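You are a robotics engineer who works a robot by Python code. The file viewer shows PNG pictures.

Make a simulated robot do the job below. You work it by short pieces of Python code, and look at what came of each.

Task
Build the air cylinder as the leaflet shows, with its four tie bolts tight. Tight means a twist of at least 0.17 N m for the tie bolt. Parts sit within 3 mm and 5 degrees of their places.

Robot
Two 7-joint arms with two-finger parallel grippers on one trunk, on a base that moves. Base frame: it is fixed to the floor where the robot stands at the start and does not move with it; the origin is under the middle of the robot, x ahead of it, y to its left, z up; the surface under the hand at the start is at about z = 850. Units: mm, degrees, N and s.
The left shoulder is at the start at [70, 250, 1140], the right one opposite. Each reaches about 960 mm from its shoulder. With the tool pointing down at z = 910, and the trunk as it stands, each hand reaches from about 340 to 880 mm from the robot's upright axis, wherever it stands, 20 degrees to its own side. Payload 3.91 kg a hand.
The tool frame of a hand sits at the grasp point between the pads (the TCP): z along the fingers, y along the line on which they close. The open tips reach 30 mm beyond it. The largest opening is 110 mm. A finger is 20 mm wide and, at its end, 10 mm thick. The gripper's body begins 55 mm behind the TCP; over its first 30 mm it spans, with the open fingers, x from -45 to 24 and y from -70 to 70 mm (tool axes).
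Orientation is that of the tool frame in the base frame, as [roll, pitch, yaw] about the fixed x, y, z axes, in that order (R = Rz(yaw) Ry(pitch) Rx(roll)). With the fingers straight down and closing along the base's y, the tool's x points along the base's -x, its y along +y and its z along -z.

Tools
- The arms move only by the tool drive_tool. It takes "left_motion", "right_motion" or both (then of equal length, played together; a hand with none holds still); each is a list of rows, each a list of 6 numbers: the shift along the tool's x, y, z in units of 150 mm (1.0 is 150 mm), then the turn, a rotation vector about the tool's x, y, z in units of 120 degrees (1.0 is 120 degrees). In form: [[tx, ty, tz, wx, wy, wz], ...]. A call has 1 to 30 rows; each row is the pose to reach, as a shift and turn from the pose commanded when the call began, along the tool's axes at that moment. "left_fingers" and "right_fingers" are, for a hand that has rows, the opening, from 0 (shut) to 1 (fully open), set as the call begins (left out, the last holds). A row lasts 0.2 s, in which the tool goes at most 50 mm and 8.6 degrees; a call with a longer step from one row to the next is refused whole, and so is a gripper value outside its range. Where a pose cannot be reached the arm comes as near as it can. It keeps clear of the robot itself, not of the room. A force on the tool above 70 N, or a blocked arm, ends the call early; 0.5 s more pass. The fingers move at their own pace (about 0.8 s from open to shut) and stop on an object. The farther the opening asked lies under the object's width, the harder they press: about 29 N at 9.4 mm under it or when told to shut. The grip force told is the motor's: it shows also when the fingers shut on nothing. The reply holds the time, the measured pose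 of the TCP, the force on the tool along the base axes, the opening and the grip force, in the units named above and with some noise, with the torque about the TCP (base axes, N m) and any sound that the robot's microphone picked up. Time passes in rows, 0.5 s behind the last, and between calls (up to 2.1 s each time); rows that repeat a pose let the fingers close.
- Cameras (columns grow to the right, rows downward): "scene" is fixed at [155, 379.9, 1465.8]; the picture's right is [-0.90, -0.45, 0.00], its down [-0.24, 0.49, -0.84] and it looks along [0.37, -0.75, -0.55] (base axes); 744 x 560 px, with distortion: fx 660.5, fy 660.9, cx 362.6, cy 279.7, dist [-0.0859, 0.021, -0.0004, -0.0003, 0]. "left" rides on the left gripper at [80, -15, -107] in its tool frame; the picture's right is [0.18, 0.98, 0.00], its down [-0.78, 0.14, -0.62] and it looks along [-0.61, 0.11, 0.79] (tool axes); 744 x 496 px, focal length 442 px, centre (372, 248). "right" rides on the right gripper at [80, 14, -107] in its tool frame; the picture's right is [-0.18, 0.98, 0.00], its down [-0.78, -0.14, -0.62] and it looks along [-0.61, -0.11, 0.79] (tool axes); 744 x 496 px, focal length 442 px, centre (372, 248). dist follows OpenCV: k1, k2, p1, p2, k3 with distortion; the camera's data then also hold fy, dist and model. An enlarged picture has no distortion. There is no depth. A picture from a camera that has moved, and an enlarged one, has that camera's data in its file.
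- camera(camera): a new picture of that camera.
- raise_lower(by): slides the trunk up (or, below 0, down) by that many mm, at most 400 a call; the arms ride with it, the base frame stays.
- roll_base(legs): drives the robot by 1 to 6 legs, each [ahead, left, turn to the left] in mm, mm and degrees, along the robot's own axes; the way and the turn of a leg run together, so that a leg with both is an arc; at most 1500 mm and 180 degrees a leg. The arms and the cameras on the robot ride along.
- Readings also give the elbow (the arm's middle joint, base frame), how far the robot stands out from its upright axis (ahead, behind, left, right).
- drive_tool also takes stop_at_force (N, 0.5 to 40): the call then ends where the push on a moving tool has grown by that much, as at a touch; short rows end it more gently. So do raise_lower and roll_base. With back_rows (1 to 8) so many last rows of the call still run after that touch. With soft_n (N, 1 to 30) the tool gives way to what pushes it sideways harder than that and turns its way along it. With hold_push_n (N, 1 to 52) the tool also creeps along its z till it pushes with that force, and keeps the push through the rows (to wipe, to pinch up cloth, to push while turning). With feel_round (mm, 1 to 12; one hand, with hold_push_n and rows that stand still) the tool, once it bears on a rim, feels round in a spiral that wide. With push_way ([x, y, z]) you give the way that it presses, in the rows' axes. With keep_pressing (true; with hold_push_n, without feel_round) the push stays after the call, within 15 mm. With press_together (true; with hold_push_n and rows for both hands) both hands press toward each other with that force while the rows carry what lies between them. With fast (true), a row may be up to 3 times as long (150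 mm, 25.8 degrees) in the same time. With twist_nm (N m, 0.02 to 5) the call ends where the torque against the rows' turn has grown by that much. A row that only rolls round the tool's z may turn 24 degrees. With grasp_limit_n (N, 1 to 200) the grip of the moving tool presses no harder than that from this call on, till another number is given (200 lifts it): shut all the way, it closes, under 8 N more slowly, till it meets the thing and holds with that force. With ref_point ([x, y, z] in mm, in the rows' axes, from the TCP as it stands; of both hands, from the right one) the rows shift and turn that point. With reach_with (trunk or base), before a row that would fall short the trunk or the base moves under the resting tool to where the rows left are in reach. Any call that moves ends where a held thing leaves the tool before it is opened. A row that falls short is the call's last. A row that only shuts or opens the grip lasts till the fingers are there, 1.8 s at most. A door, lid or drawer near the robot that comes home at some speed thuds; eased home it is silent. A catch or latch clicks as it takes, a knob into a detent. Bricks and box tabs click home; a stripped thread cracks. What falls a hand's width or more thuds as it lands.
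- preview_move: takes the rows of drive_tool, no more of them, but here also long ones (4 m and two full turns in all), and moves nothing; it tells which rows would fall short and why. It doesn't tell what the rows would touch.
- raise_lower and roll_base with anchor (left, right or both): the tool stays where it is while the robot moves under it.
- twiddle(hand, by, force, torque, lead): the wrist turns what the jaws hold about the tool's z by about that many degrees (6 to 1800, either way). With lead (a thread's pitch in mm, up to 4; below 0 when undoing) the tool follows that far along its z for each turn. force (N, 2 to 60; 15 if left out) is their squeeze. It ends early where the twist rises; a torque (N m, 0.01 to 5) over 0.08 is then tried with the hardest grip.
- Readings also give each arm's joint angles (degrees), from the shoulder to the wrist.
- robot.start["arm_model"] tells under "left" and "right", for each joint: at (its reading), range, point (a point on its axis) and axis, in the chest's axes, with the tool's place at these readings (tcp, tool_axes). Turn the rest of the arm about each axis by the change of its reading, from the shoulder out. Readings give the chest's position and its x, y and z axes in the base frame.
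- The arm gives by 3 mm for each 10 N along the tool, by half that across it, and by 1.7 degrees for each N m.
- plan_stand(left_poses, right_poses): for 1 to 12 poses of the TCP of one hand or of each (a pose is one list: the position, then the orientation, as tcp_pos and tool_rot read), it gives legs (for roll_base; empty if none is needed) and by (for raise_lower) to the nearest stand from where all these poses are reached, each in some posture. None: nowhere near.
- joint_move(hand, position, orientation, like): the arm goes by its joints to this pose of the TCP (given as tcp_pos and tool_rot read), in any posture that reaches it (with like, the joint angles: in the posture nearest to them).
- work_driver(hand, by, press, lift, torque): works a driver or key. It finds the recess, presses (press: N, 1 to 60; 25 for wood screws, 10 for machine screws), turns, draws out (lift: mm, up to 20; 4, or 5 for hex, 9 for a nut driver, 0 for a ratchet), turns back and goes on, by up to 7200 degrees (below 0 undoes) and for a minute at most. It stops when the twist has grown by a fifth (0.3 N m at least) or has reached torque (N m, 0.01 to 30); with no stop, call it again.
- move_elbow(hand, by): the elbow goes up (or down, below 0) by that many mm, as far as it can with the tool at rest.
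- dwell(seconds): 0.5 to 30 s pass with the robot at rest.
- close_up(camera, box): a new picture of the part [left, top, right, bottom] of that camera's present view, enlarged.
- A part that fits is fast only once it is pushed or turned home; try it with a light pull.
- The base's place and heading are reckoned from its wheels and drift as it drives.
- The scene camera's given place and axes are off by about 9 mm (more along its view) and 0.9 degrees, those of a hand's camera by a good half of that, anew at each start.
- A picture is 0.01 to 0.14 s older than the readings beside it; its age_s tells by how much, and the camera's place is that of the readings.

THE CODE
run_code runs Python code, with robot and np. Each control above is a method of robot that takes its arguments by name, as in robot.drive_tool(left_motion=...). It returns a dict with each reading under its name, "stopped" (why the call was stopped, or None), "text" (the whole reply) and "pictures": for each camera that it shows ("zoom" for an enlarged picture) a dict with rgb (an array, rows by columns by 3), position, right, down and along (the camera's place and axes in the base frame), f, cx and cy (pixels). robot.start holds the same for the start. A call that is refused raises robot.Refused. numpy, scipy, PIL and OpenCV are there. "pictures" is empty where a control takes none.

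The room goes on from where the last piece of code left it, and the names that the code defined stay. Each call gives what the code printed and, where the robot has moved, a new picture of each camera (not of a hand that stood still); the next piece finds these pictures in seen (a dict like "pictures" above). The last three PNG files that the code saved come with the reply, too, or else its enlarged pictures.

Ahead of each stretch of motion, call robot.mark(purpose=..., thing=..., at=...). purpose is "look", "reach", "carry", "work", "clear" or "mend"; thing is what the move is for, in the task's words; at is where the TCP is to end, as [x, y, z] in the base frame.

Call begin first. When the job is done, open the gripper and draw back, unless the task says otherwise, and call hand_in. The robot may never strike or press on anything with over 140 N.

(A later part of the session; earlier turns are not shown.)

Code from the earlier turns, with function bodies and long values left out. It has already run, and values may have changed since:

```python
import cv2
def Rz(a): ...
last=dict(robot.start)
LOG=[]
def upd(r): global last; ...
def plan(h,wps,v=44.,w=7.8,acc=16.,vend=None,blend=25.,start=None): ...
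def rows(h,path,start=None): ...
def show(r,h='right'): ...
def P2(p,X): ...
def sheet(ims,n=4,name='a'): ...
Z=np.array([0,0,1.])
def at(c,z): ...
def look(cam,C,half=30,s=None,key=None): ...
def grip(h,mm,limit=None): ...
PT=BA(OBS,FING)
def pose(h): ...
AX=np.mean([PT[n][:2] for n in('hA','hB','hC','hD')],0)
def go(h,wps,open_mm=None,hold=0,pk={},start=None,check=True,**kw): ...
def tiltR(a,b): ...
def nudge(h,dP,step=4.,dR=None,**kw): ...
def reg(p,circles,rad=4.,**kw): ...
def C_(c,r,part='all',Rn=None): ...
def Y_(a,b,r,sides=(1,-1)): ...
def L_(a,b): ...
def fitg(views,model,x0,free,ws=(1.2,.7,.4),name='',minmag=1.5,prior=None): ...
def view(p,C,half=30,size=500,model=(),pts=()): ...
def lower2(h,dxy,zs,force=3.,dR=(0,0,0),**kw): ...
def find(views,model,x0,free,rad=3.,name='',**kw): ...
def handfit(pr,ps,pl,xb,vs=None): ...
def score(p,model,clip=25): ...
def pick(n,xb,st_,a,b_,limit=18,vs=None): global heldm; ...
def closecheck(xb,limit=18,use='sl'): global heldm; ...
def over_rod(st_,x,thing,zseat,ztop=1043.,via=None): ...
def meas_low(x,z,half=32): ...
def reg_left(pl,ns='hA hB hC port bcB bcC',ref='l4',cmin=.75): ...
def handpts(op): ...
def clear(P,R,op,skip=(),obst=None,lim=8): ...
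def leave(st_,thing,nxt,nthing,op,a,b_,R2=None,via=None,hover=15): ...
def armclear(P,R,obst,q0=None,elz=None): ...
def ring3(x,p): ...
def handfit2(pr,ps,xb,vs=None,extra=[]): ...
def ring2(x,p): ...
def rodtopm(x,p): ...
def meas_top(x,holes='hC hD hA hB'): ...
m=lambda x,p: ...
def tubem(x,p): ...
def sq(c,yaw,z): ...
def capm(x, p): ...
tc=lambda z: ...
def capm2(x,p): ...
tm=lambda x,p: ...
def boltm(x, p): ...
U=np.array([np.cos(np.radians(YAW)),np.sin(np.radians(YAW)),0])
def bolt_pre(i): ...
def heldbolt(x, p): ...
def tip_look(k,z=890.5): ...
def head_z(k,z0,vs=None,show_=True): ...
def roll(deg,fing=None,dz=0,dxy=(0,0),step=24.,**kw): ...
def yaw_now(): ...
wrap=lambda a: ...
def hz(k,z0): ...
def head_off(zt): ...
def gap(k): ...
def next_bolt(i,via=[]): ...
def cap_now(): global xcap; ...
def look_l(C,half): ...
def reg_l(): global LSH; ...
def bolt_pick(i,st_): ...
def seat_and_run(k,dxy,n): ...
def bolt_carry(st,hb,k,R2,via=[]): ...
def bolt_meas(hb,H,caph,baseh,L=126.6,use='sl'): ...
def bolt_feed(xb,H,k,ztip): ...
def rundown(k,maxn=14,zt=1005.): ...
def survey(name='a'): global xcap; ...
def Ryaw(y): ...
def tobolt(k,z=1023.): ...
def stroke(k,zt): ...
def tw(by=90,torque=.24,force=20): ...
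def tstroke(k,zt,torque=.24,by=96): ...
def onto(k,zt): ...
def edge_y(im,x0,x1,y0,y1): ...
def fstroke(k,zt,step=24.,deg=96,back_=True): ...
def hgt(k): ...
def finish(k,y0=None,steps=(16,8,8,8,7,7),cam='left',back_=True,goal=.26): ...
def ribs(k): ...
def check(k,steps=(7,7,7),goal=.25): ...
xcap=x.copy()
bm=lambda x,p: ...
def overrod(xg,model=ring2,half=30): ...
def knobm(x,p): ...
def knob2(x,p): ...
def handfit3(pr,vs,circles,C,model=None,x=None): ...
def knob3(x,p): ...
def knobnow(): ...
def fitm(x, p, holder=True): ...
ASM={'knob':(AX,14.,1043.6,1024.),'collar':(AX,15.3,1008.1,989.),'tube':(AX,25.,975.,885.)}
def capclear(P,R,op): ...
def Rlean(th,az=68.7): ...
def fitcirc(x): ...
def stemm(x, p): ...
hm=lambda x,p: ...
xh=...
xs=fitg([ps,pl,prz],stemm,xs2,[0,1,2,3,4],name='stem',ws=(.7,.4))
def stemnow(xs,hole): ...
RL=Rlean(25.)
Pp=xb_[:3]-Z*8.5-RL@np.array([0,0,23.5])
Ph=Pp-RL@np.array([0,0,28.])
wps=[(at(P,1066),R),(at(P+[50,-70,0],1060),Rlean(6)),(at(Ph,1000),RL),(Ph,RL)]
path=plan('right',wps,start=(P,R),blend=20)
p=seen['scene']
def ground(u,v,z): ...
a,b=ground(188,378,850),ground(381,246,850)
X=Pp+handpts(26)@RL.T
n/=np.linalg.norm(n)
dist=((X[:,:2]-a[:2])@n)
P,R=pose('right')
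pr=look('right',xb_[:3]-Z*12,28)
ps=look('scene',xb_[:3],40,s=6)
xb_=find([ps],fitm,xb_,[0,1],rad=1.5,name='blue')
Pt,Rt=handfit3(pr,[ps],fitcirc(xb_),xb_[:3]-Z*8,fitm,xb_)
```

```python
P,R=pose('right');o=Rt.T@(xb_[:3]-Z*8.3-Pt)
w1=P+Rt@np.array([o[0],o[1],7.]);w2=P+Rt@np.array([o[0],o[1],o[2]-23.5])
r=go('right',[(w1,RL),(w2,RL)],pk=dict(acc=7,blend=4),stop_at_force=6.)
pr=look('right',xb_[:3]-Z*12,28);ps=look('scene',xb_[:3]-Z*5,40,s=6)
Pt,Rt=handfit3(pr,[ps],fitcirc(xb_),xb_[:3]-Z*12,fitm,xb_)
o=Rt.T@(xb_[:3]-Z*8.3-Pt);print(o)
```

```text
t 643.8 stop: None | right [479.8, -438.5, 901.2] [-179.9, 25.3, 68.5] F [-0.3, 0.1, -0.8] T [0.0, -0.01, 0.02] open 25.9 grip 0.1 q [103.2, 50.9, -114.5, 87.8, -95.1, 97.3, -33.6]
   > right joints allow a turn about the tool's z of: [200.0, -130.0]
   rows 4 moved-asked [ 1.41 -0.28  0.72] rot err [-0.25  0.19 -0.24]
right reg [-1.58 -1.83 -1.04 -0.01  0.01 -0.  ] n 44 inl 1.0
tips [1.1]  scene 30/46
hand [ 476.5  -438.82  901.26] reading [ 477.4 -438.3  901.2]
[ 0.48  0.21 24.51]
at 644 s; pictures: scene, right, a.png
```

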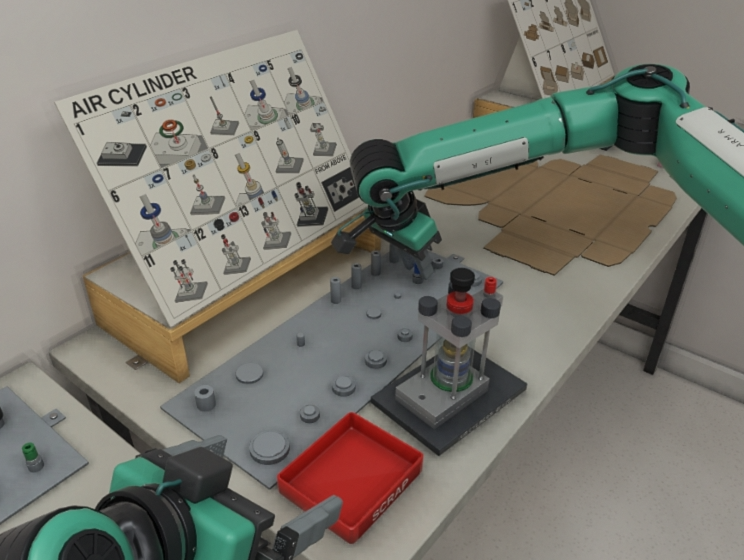

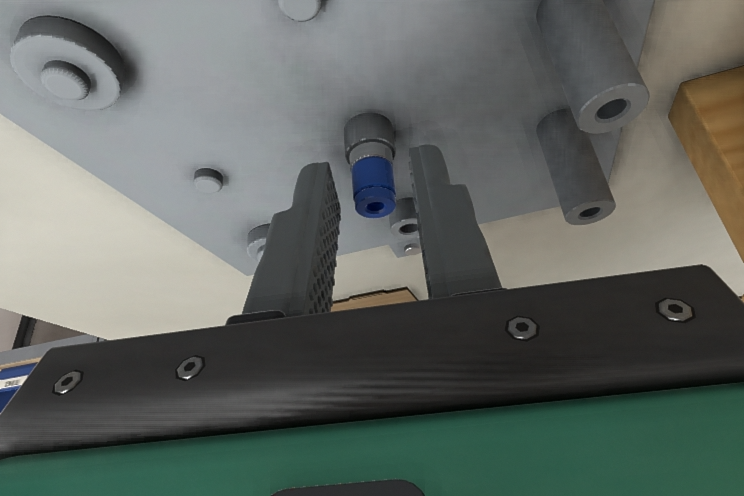

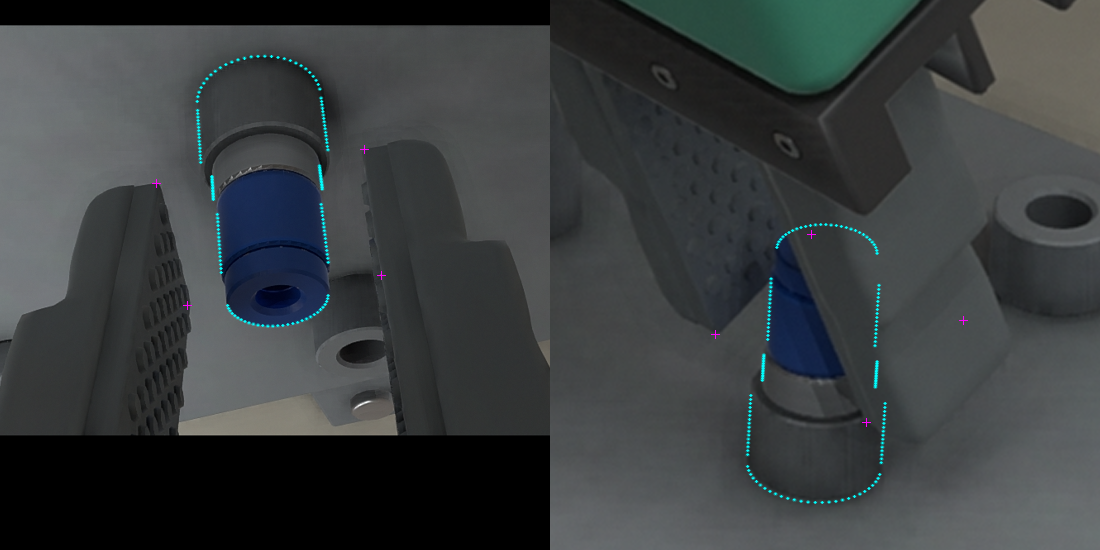

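```python
r=upd(robot.drive_tool(right_motion=[[.2/150,.2/150,.6/150,0,0,0]]*2,right_fingers=0.,grasp_limit_n=200));show(r,'right')
pr=look('right',xb_[:3]-Z*12,28);ps=look('scene',xb_[:3]-Z*5,40,s=6)
Pt,Rt=handfit3(pr,[ps],fitcirc(xb_),xb_[:3]-Z*12,fitm,xb_)
offb=Rt.T@(xb_[:3]-Pt);print(offb)
P,R=pose('right');RLb=R.copy()
port=np.array(PT['port'],float)
tgt=at(port,885.2+6+9.6+22.9)-RLb@offb
wps=[(at(P,940),RLb),(at(P+[0,60,0],975),RLb),(np.array([465,-175,970.]),RLb),(tgt+22*U+Z*16,RLb),(tgt+Z*8,RLb),(tgt,RLb)]
path=plan('right',wps,start=(P,R),blend=20,acc=12)
for q in path: print(q[0],capclear(q[0],q[1],14),clear(q[0],q[1],14,obst=ASM,lim=25),clear(q[0],q[1],14,skip=('red','knob','redfit','bluefit'),lim=15))
print(robot.preview_move(right_motion=rows('right',path,(P,R)))['text'])
for elz in (1080,1130,1180): print(armclear(tgt-Z*16,RLb,[at(AX,1043.5),at(xh,1011)],elz=elz))
print(last['right_elbow'],pose('left')[0], tgt+RLb@np.array([118,16,-120]))
```

```text
t 644.6 stop: None | right [479.6, -440.2, 902.5] [-179.9, 25.3, 68.5] F [-0.5, 0.0, 3.2] T [-0.02, 0.01, 0.01] open 12.9 grip 29.3 q [103.2, 50.9, -114.4, 87.6, -95.1, 97.3, -33.7]
   > right joints allow a turn about the tool's z of: [200.0, -130.0]
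right reg [-1.37 -0.83 -2.45 -0.01 -0.01 -0.  ] n 45 inl 0.96
tips [1.25]  scene 29/37
hand [ 476.6  -439.35  901.29] reading [ 477.2 -440.   902.5]
[-2.65 -0.1  16.84]
[ 477.2  -440.    914.33] {'cap': 126.8, 'ear': 138.2, 'base': 144.3} {} {}
[ 477.2  -436.07  935.75] {'cap': 126.8, 'ear': 137.4, 'base': 153.2} {} {}
[ 477.2  -411.06  956.88] {'cap': 113.7, 'ear': 127.2, 'base': 153.9} {} {}
[ 476.62 -372.25  973.56] {'cap': 95.3, 'ear': 113.8, 'base': 149.4} {} {}
[ 474.18 -329.27  973.76] {'cap': 77.1, 'ear': 100.2, 'base': 126.0} {} {}
[ 471.6  -285.97  972.71] {'cap': 59.2, 'ear': 92.1, 'base': 108.5} {} {}
[ 469.03 -242.66  971.65] {'cap': 53.6, 'ear': 99.9, 'base': 91.8} {} {}
[ 466.45 -199.36  970.59] {'cap': 61.9, 'ear': 121.5, 'base': 76.5} {} {}
[ 446.91 -169.79  967.08] {'cap': 56.5, 'ear': 122.2, 'base': 60.1} {} {}
[ 406.59 -157.88  960.58] {'cap': 46.5, 'ear': 109.0, 'base': 46.9} {} {}
[ 375.96 -150.18  955.26] {'cap': 44.2, 'ear': 105.9, 'base': 40.3} {} {}
[ 361.19 -156.43  948.62] {'cap': 36.6, 'ear': 98.3, 'base': 31.8} {'boltA': 24.2, 'boltB': 24.8} {}
[ 356.62 -165.89  942.41] {'cap': 29.7, 'ear': 87.2, 'base': 25.5} {'tube': 17.5, 'headA': 17.2, 'boltA': 14.7, 'headB': 17.4, 'boltB': 14.8} {}
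[ 356.56 -166.05  937.79] {'cap': 26.6, 'ear': 85.7, 'base': 20.9} {'tube': 17.3, 'headA': 13.9, 'boltA': 14.5, 'headB': 14.1, 'boltB': 14.7} {}
every row is in reach
(array([ 85.,  32., -86., 108., -90., 117.,   8.]), array([ 277., -444., 1080.]), array([ 387.,  -91., 1094.]), [46.0, 77.0])
(array([ 94.,  32., -97., 108., -85., 109.,   8.]), array([ 278., -443., 1130.]), array([ 387.,  -91., 1094.]), [65.0, 103.0])
(array([ 102.,   31., -108.,  108.,  -80.,  101.,    7.]), array([ 277., -434., 1180.]), array([ 387.,  -91., 1094.]), [83.0, 127.0])
[194.9, -549.6, 1161.6] [ 383.   116.5 1025.9] [429.53 -25.03 995.83]
at 645 s; pictures: scene, right, a.png
```

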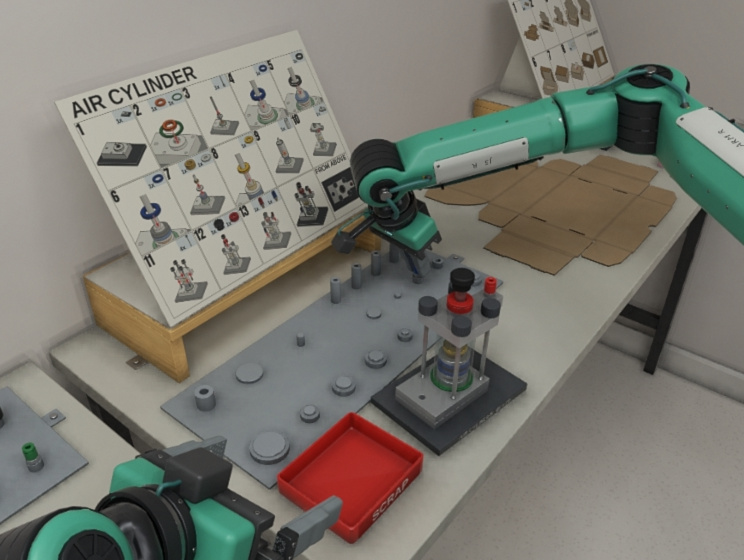

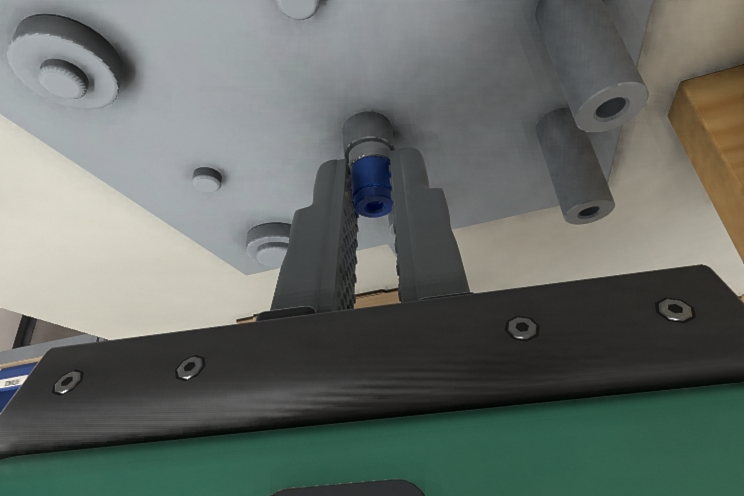

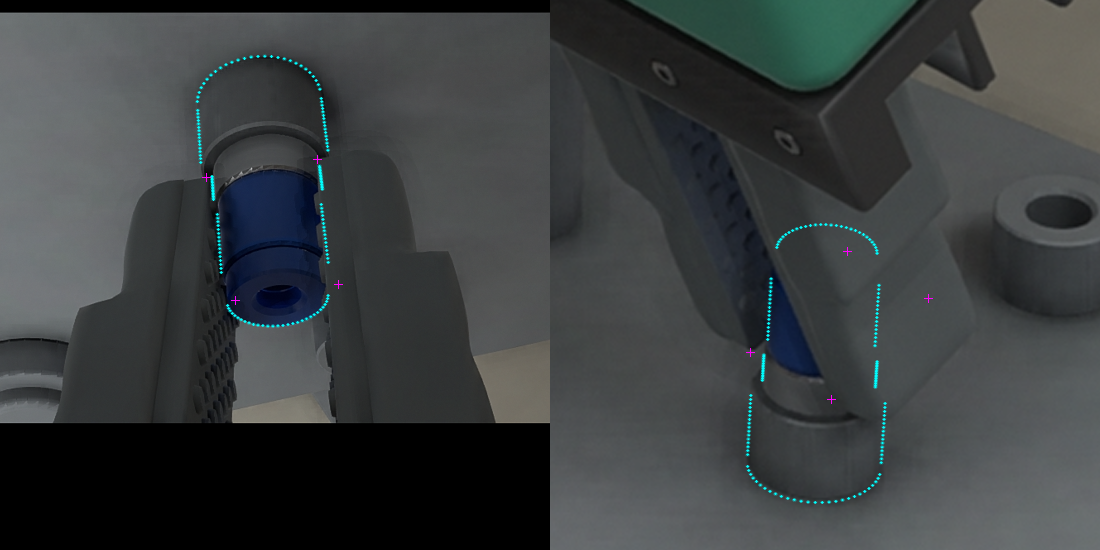

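```python
for daz in (0,-8,-15,-22):
    Rq=Rz(daz)@RLb;Pq=at(port,885.2+22.9)-Rq@offb
    print(daz,capclear(Pq,Rq,24),clear(Pq,Rq,24,obst=ASM,lim=20),[armclear(Pq,Rq,[at(AX,1043.5)],elz=e)[3] for e in (1110,1140,1180)])
print([(l['time'],l['right_tcp_pos'],l['right_elbow']) for l in LOG if 616<l['time']<623])
```

```text
0 {'cap': 16.0, 'ear': 83.1, 'base': 5.3} {'tube': 18.4, 'headA': 11.2, 'boltA': 12.8, 'headB': 11.4, 'boltB': 13.0} [[58.0], [69.0], [83.0]]
-8 {'cap': 14.0, 'ear': 81.0, 'base': 5.3} {'tube': 16.4, 'headA': 7.8, 'boltA': 10.4, 'headB': 14.8, 'boltB': 16.1} [[60.0], [70.0], [84.0]]
-15 {'cap': 11.5, 'ear': 78.0, 'base': 5.3} {'tube': 14.8, 'headA': 5.2, 'boltA': 9.2, 'headB': 17.2, 'boltB': 18.5} [[62.0], [72.0], [85.0]]
-22 {'cap': 9.4, 'ear': 75.1, 'base': 5.3} {'tube': 12.7, 'headA': 3.0, 'boltA': 9.2, 'headB': 19.1} [[65.0], [74.0], [87.0]]
[(617.2, [525.9, -136.9, 916.8], [292.9, -429.1, 1113.7]), (618.7, [525.6, -138.8, 891.1], [289.6, -428.8, 1101.2]), (619.3, [525.8, -138.9, 891.1], [290.8, -426.4, 1098.2]), (622.1, [335.0, -228.2, 1074.9], [184.5, -556.3, 1178.2])]
at 645 s; pictures: none, as the robot has not moved
```

```python
robot.mark(purpose='carry',thing='blue fitting',at=[float(tgt[0]+2.4),float(tgt[1]),float(tgt[2]-15)])
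P,R=pose('right')
r=go('right',[(at(P,940),RLb),(at(P+[0,60,0],975),RLb),(np.array([462,-200,975.]),RLb),(np.array([425,-160,968.]),RLb)],pk=dict(blend=20,acc=12))
print(r['right_elbow'])
```

```text
t 647.8 stop: None | right [427.9, -159.9, 968.2] [-179.9, 25.4, 68.5] F [0.1, -0.8, 0.8] T [0.0, -0.02, -0.01] open 12.8 grip 28.8 q [111.0, 24.9, -113.0, 96.0, -73.6, 100.2, -3.5]
   > right joints allow a turn about the tool's z of: [190.0, -170.0]
   rows 12 moved-asked [0.5 0.3 0.2] rot err [-0.09  0.04 -0.  ]
[282.4, -398.7, 1233.3]
at 648 s; pictures: scene, right
```

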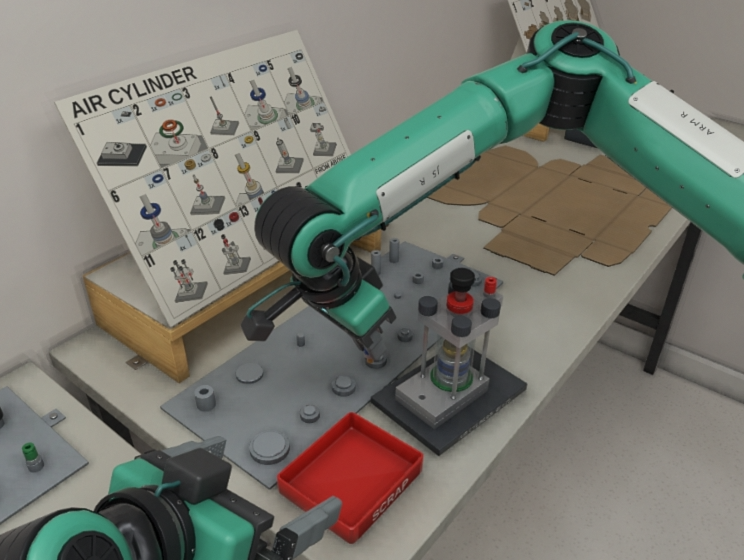

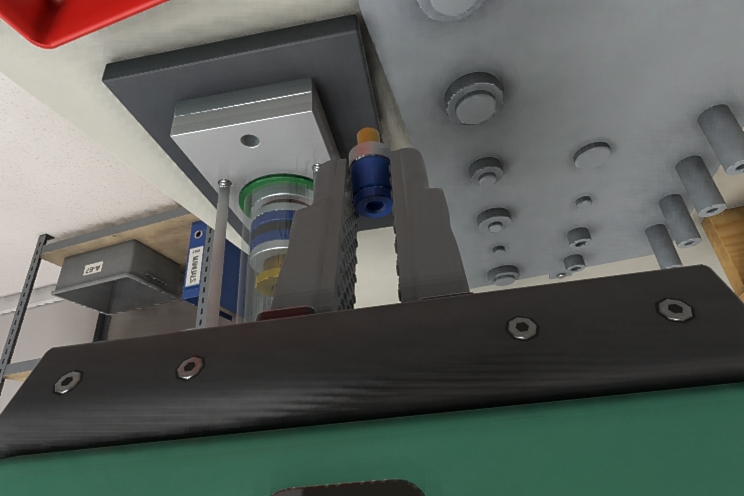

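```python
P,R=pose('right');top=P+R@offb;C=top-Z*22
pr=look('right',C,22);ps=look('scene',C,30,s=6);pl=look_l(C,30)
x0=np.array(list(top-Z*32.6)+[9.6,23.])
sheet([view(p,C,20,620,stemm(x0,p)) for p in(pr,ps,pl)],3,'b')
r=go('right',[(tgt+20*U+Z*16,RLb),(tgt+Z*8,RLb),(tgt,RLb)],pk=dict(blend=14,acc=9),stop_at_force=None) if False else go('right',[(tgt+20*U+Z*16,RLb),(tgt+Z*8,RLb),(tgt,RLb)],pk=dict(blend=14,acc=9))
print(r['right_elbow'])
P,R=pose('right');top=P+R@offb;C=top-Z*32
pr=look('right',C,22);ps=look('scene',C,30,s=6);pl=look_l(C,30)
x0=np.array(list(top-Z*32.6)+[9.6,23.])
sheet([view(p,C,20,620,stemm(x0,p)+[C_(port,4.4,'all')]) for p in(pr,ps,pl)],3)
```

```text
t 649.5 stop: None | right [356.5, -166.5, 936.8] [-179.9, 25.4, 68.5] F [-0.4, 1.2, 0.9] T [0.0, 0.02, 0.01] open 12.8 grip 29.2 q [111.0, 28.7, -114.6, 109.7, -74.0, 96.2, 6.1]
   > right joints allow a turn about the tool's z of: [180.0, -180.0]
   rows 7 moved-asked [-2.46 -0.25 -0.99] rot err [-0.09  0.04 -0.  ]
[274.0, -426.2, 1226.1]
at 650 s; pictures: scene, right, b.png, a.png
```

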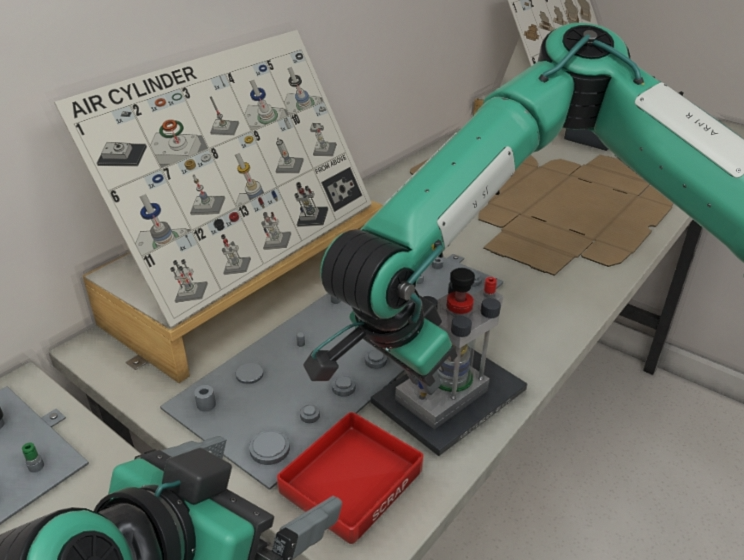

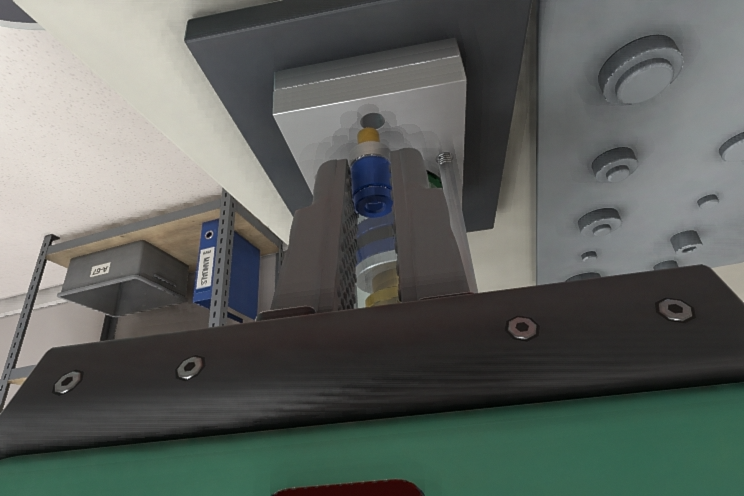

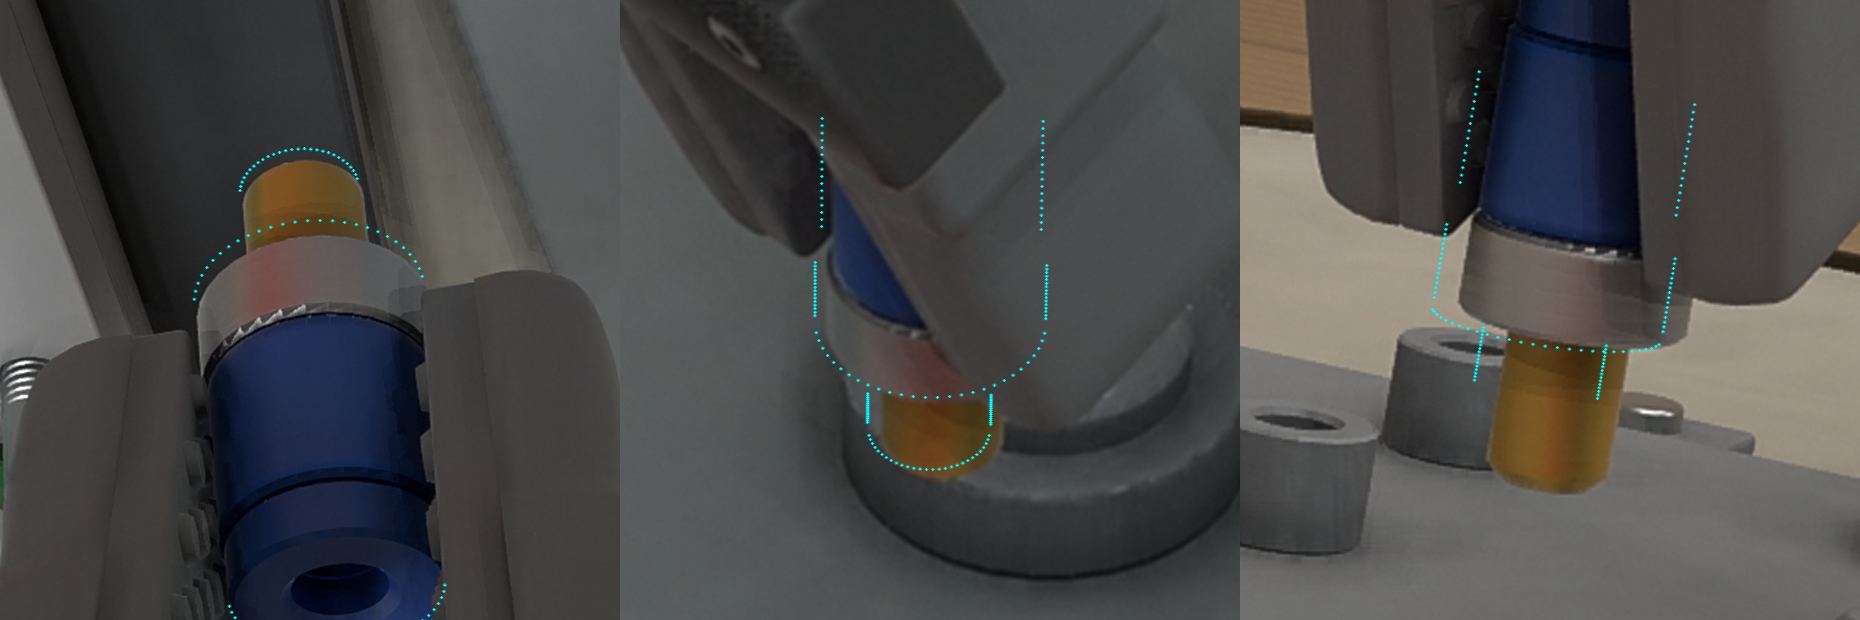

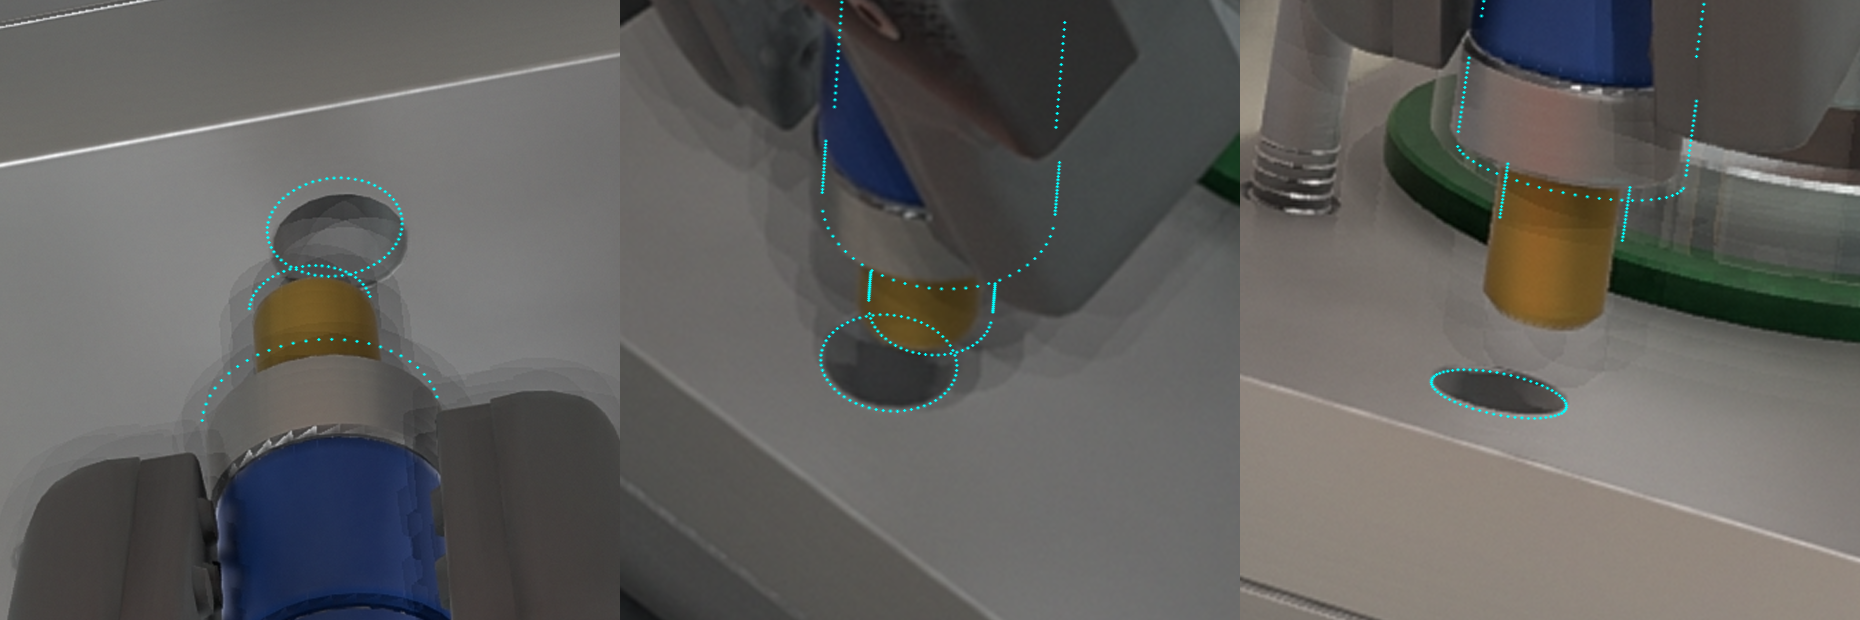

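```python
reg(pr,[(port,4.35,'near')],sp=2)
xp=fitg([pl],lambda x,p:[C_(x[:3],4.35,'all')],port,[0,2],ws=(.6,.4));e=P2(pl,xp)[0]-P2(pl,port)[0];pl['cx']+=e[0];pl['cy']+=e[1];print('left',e)
xp=fitg([ps],lambda x,p:[C_(x[:3],4.35,'near')],port,[0,1],ws=(.6,.4),name='port scene')
def stem2(x,p):
    # foot centre, stem length, body height, tilts, chamfer
    Rn=tiltR(x[5],x[6]);u=Rn[:,2];b=x[:3];L=x[3];c=b+u*L
    m=[Y_(b+u*1.3,b+u*(L-(5 if p['cam']!='left' else 2)),3.95),C_(c+u*.1,7.4,'near',Rn),C_(b,x[7],np.arange(-35,36,5)+np.degrees(np.arctan2(*(p['position']-b)[[1,0]])),Rn)]
    if p['cam']=='right': m+=[C_(c+u*(x[4]-.3),6.55,'far',Rn),C_(c+u*6.,7.05,'near',Rn)]
    m.append(Y_(c+u*.7,c+u*5.,7.45))
    return m
x0=np.array(list(top-Z*32.)+[9.6,22.3,0,0,3.4])
x1=find([pr,ps,pl],stem2,x0,[0,1,2],rad=2,name='stem')
x2=fitg([pr,ps,pl],stem2,x1,[0,1,2,3,4,7],name='stem',ws=(.8,.5,.4))
x3=fitg([pr,ps,pl],stem2,x2,[0,1,2,3,4,5,6,7],name='stem tilt',ws=(.6,.4))
print(port-x2[:3],port-x3[:3])
sheet([view(p,x3[:3]+Z*6,17,620,stem2(x3,p)+[C_(port,4.35,'all')]) for p in(pr,ps,pl)],3,'c')
```

```text
right reg [ 0.12  0.73 -0.7   0.   -0.    0.  ] n 22 inl 1.0
left [-0.35  1.45]
port scene [ 352.98 -175.23  885.22]  scene 28/28
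stem [ 350.94 -174.3   890.76    9.6    22.3     0.      0.      3.4 ]  right 106/118 scene 57/86 left 93/98
stem [ 350.97 -174.23  890.42   10.02   22.3     0.      0.      2.89]  right 106/118 scene 61/85 left 94/98
stem tilt [     350.98     -174.27      890.44       10.03 -7334761.22       -0.34       -0.1         2.94]  right 104/118 scene 59/84 left 94/98
[ 1.95 -0.7  -5.21] [ 1.95 -0.65 -5.22]
at 650 s; pictures: c.png
```

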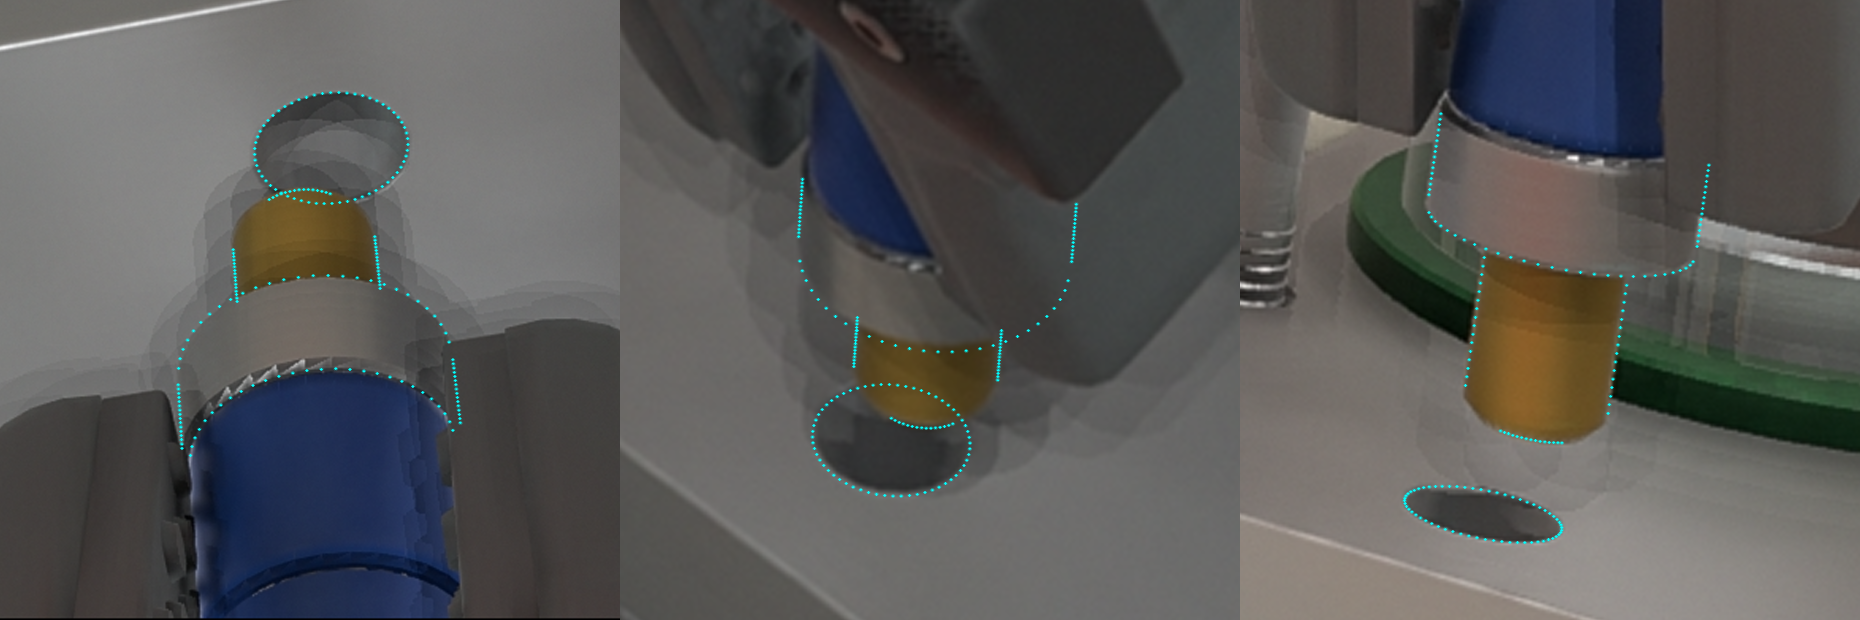

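```python
r=lower2('right',[1.95,-0.85],[.5,2,4,6,8,10,12,14,16],force=6.,soft_n=2)
pr,ps,pl=stemnow(xs,port)
```

```text
t 651.6 stop: stopped in row 9 (right hand): the force on the tool changed by as much as was asked; the commanded pose now lies on the row's line, as far along as the tool got | right [359.6, -164.9, 925.9] [-179.8, 25.4, 68.6] F [-1.2, 0.0, -2.2] T [-0.02, 0.02, -0.02] open 12.8 grip 29.2 q [110.0, 28.5, -114.9, 109.3, -75.0, 95.6, 6.1]
   > right joints allow a turn about the tool's z of: [180.0, -180.0]
   > stopped in row 9 (right hand): the force on the tool changed by as much as was asked; the commanded pose now lies on the row's line, as far along as the tool got
   moved [  3.1   1.6 -10.9] asked [1.95, -0.85] -16
at 652 s; pictures: scene, right, a.png
```

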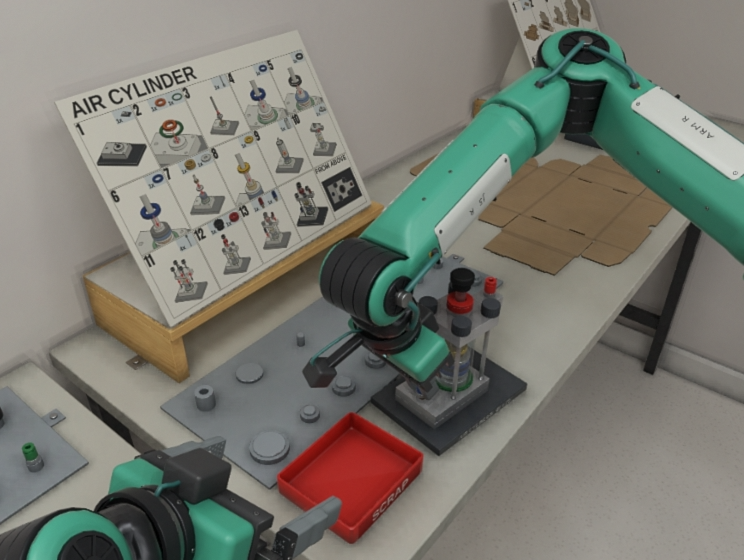

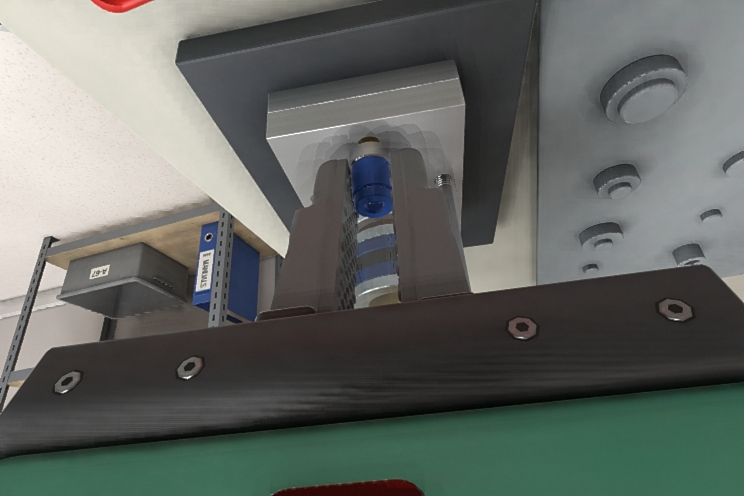

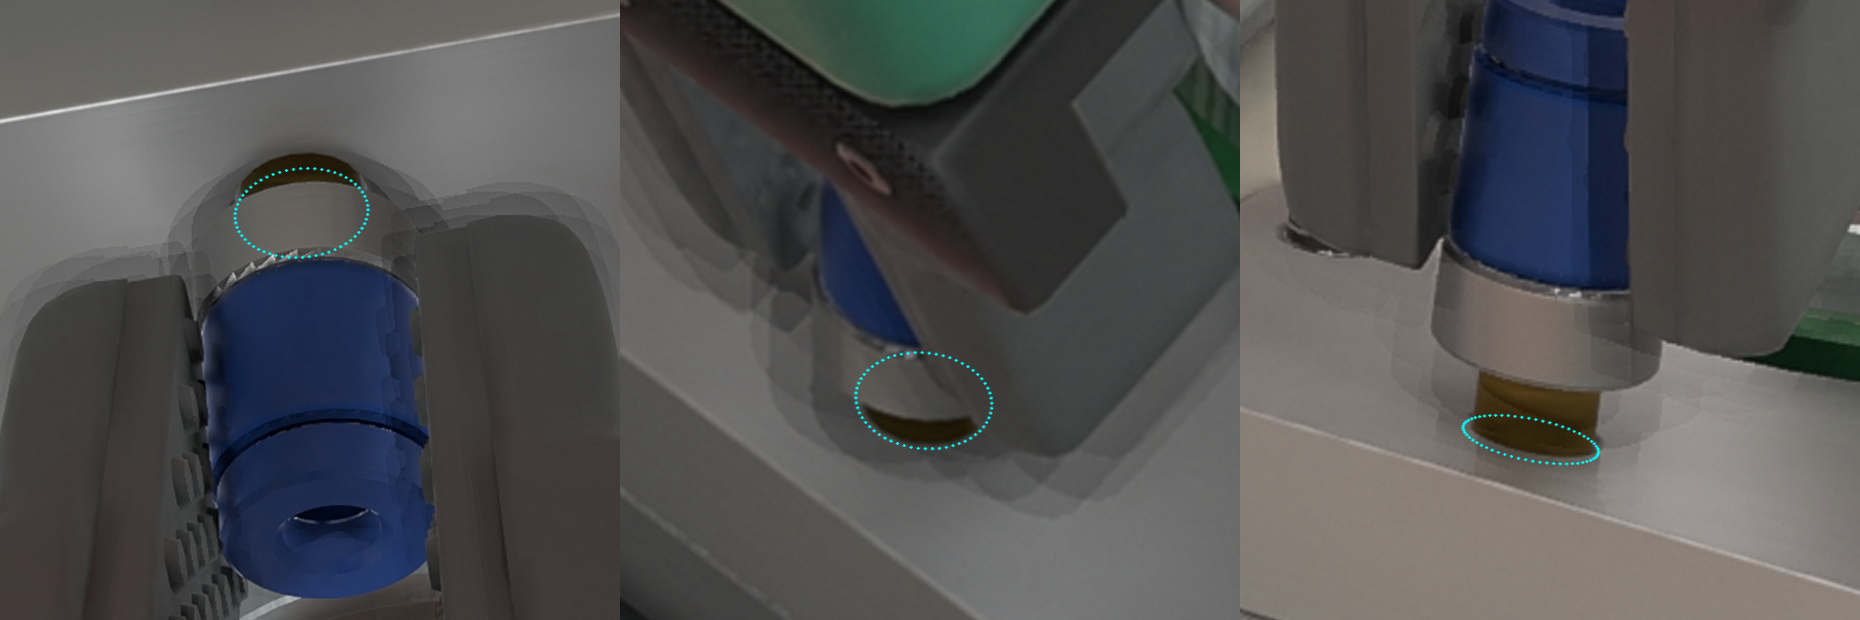

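```python
robot.mark(purpose='work',thing='blue fitting',at=[359.5,-165.5,920.5])
r=lower2('right',[0,0],[1.5,3,4.5,6,7.5,9,10.5],force=20.,soft_n=3)
pr,ps,pl=stemnow(xs,port)
```

```text
t 653.3 stop: None | right [358.5, -166.7, 921.4] [-179.9, 26.0, 68.4] F [-1.1, -2.8, 12.2] T [-0.17, 0.13, -0.03] open 12.8 grip 28.5 q [109.3, 28.0, -115.3, 108.9, -75.5, 95.8, 6.2]
   > right joints allow a turn about the tool's z of: [180.0, -180.0]
   > heard: snap
   moved [-1.1 -1.8 -4.5] asked [0, 0] -10.5
at 653 s; pictures: scene, right, a.png
```

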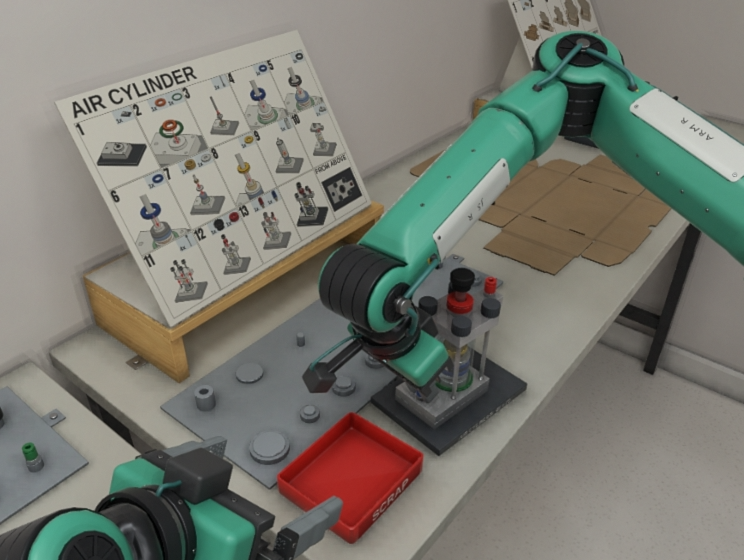

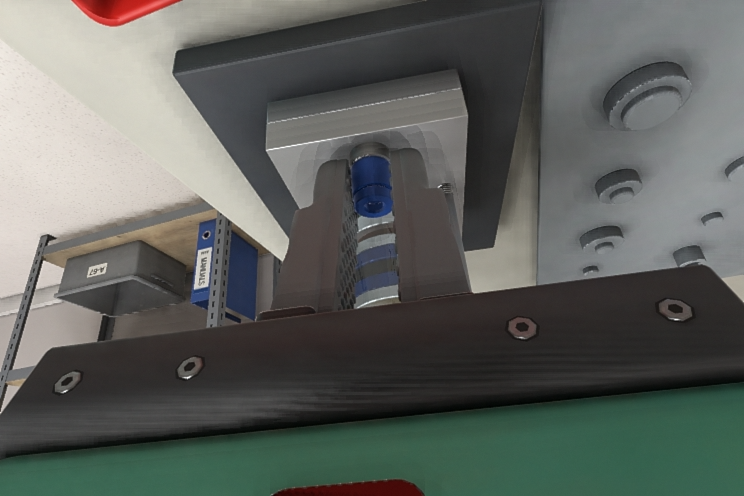

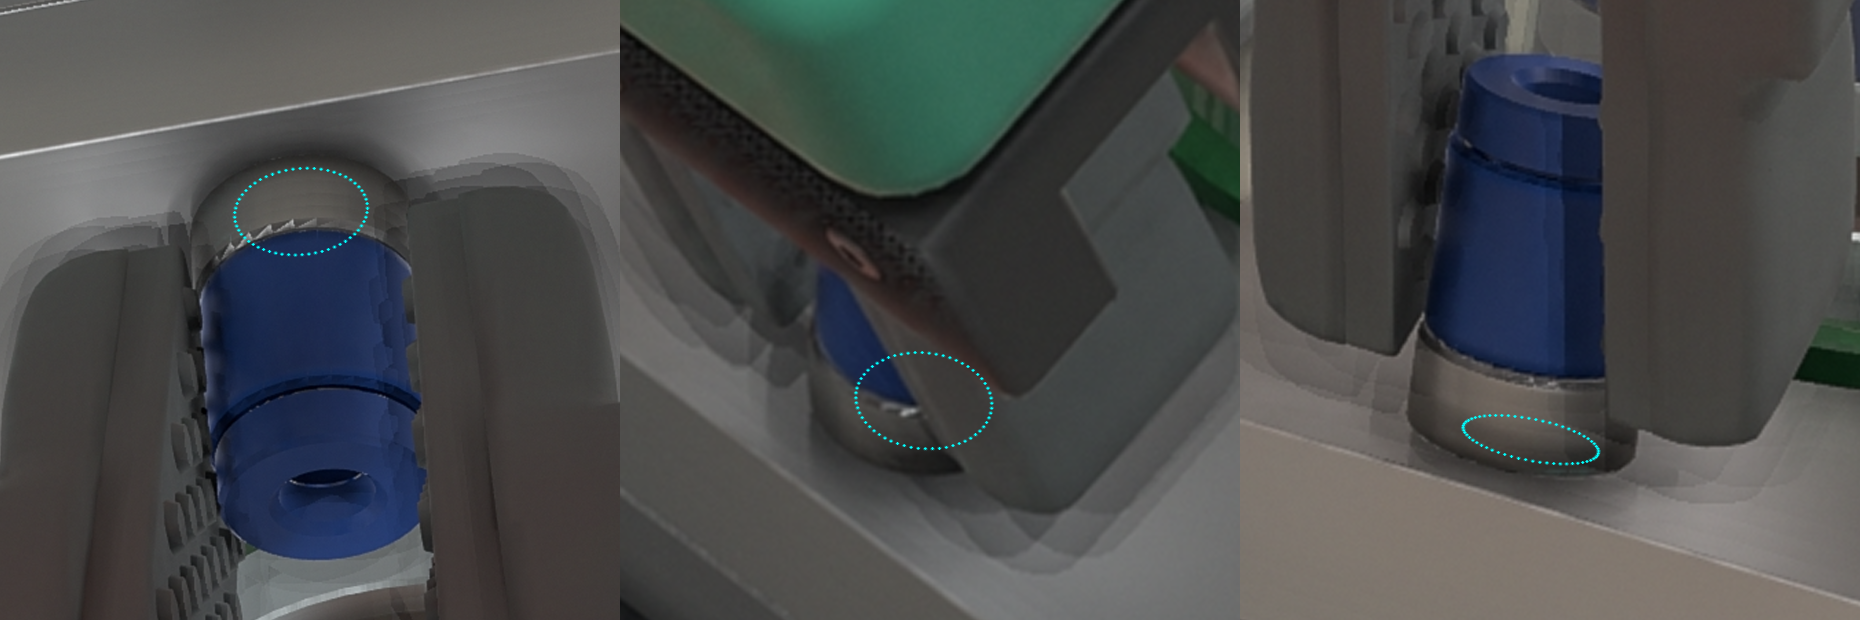

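```python
robot.mark(purpose='clear',thing='blue fitting',at=[482.,-150.,1060.])
r=nudge('right',[0,0,5.],step=2.5)
r=grip('right',28)
P,R=pose('right')
r=go('right',[(P-R[:,2]*55+U*8,R),(np.array([480.,-150.,1060.]),Rlean(12))],open_mm=80,pk=dict(blend=22,acc=12))
```

```text
t 653.9 stop: None | right [358.6, -166.8, 921.4] [-180.0, 25.8, 68.6] F [-1.2, -0.3, 1.9] T [-0.06, 0.05, -0.02] open 12.8 grip 29.2 q [109.4, 28.1, -115.2, 109.0, -75.4, 95.8, 6.2]
   > right joints allow a turn about the tool's z of: [180.0, -180.0]
   moved [ 0.1 -0.1  0. ] asked [0. 0. 5.]
t 654.7 stop: None | right [358.8, -166.7, 921.0] [179.7, 25.5, 68.5] F [0.4, 0.0, -0.5] T [0.0, -0.02, 0.0] open 27.9 grip 0.0 q [109.4, 28.3, -115.2, 109.3, -75.7, 95.4, 6.4]
   > right joints allow a turn about the tool's z of: [180.0, -180.0]
t 656.8 stop: None | right [483.9, -151.0, 1058.2] [-179.7, 12.1, 68.4] F [0.3, 0.2, 0.3] T [-0.01, 0.0, 0.0] open 80.2 grip 0.1 q [114.3, 26.4, -105.3, 85.1, -70.6, 99.9, -13.1]
   > right joints allow a turn about the tool's z of: [200.0, -160.0]
   rows 9 moved-asked [ 1.5 -0.8 -1.8] rot err [ 0.01  0.31 -0.36]
at 657 s; pictures: scene, right
```

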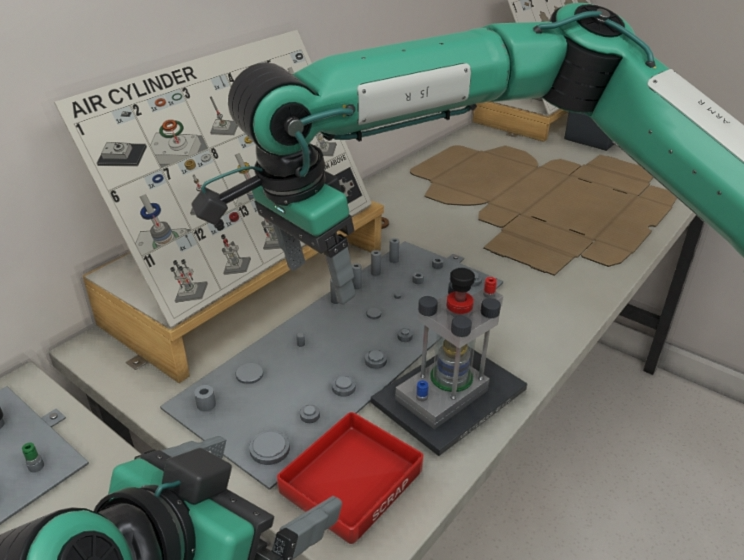

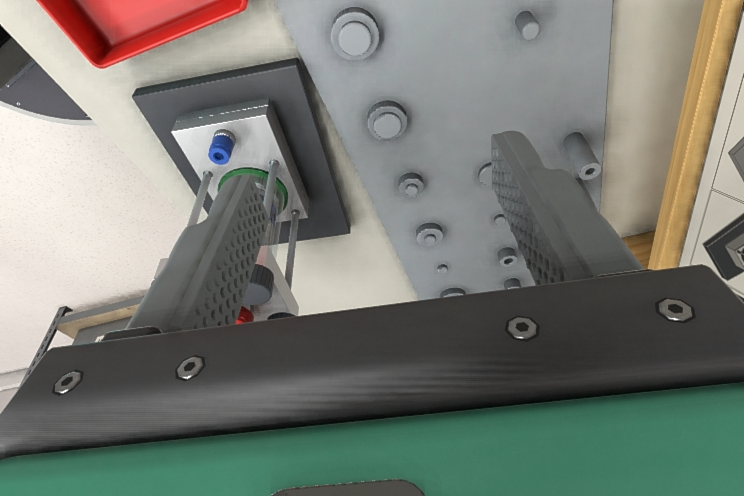

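```python
ps=look('scene',at(AX,962),95,s=4);pl=look_l(at(AX,962),95)
sheet([view(p,at(AX,958),100,1000) for p in(ps,pl)],2,'b')
def m(x,p):
    Rn=tiltR(x[8],x[9]);s=sq([0,0],x[3],0);T=lambda a:x[:3]+Rn@a;u,v=s['u'],s['v'];h=34;t=Z*16
    return [L_(T(u*h+v*12),T(u*h-v*12)),L_(T(u*h+v*30-t),T(u*h-v*30-t)),L_(T(u*h+v*h-Z),T(u*h+v*h-Z*15)),L_(T(u*h-v*h-Z),T(u*h-v*h-Z*15)),L_(T(u*30-v*h-t),T(-u*30-v*h-t)),L_(T(-u*h-v*h-Z*2),T(-u*h-v*h-Z*15))]
ps2=look('scene',at(AX,1000),55,s=6);pl2=look_l(at(AX,1000),55)
x=fitg([ps2,pl2],m,xcap,[0,1,2,3,8,9],name='cap',ws=(1.,.6,.4))
for k in 'ABCD': hgt(k)
xf=x0=np.array(list(at(xh,1011.))+[6.55,7.05,7.45,22.5,8.87,34.])
find([ps2,pl2],lambda x,p:fitm(x,p,False)[:2],xf,[0,1,2],rad=2,name='red fitting')
ps3=look('scene',at(port,897),30,s=6);pl3=look_l(at(port,897),30);xf[:3]=at(port,907.5)
find([ps3,pl3],lambda x,p:fitm(x,p,False),xf,[0,1,2],rad=2,name='blue fitting')
print('port',port,'ear',sq(at(AX,0),68.7,989)['E'])
sheet([view(ps2,at(AX,1005),55,800),view(pl2,at(AX,1005),55,800),view(look('scene',at(AX,915),55,s=6),at(AX+20*U[:2],915),50,800),view(look_l(at(AX,915),55),at(AX,915),50,800)],2,'c')
```

```text
cap [ 333.15 -226.02  988.75   66.9     3.76   54.1     4.4    34.     -0.11    0.11   11.96   19.71]  scene 83/137 left 120/144
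head A [ 366.85 -210.52 1002.68]  scene 61/62 left 49/52
head B [ 318.5  -191.55 1002.87]  scene 57/62 left 45/52
head C [ 299.54 -240.21 1002.76]  scene 56/62 left 41/58
head D [ 348.23 -259.18 1002.74]  scene 21/32 left 30/37
red fitting [ 312.18 -275.44 1010.73    6.55    7.05    7.45   22.5     8.87   34.  ]  scene 60/62 left 33/48
blue fitting [ 353.13 -174.7   907.69    6.55    7.05    7.45   22.5     8.87   34.  ]  scene 78/84 left 87/90
port [ 352.92 -174.93  885.22] ear [ 313.63 -275.68  989.  ]
at 657 s; pictures: b.png, c.png
```

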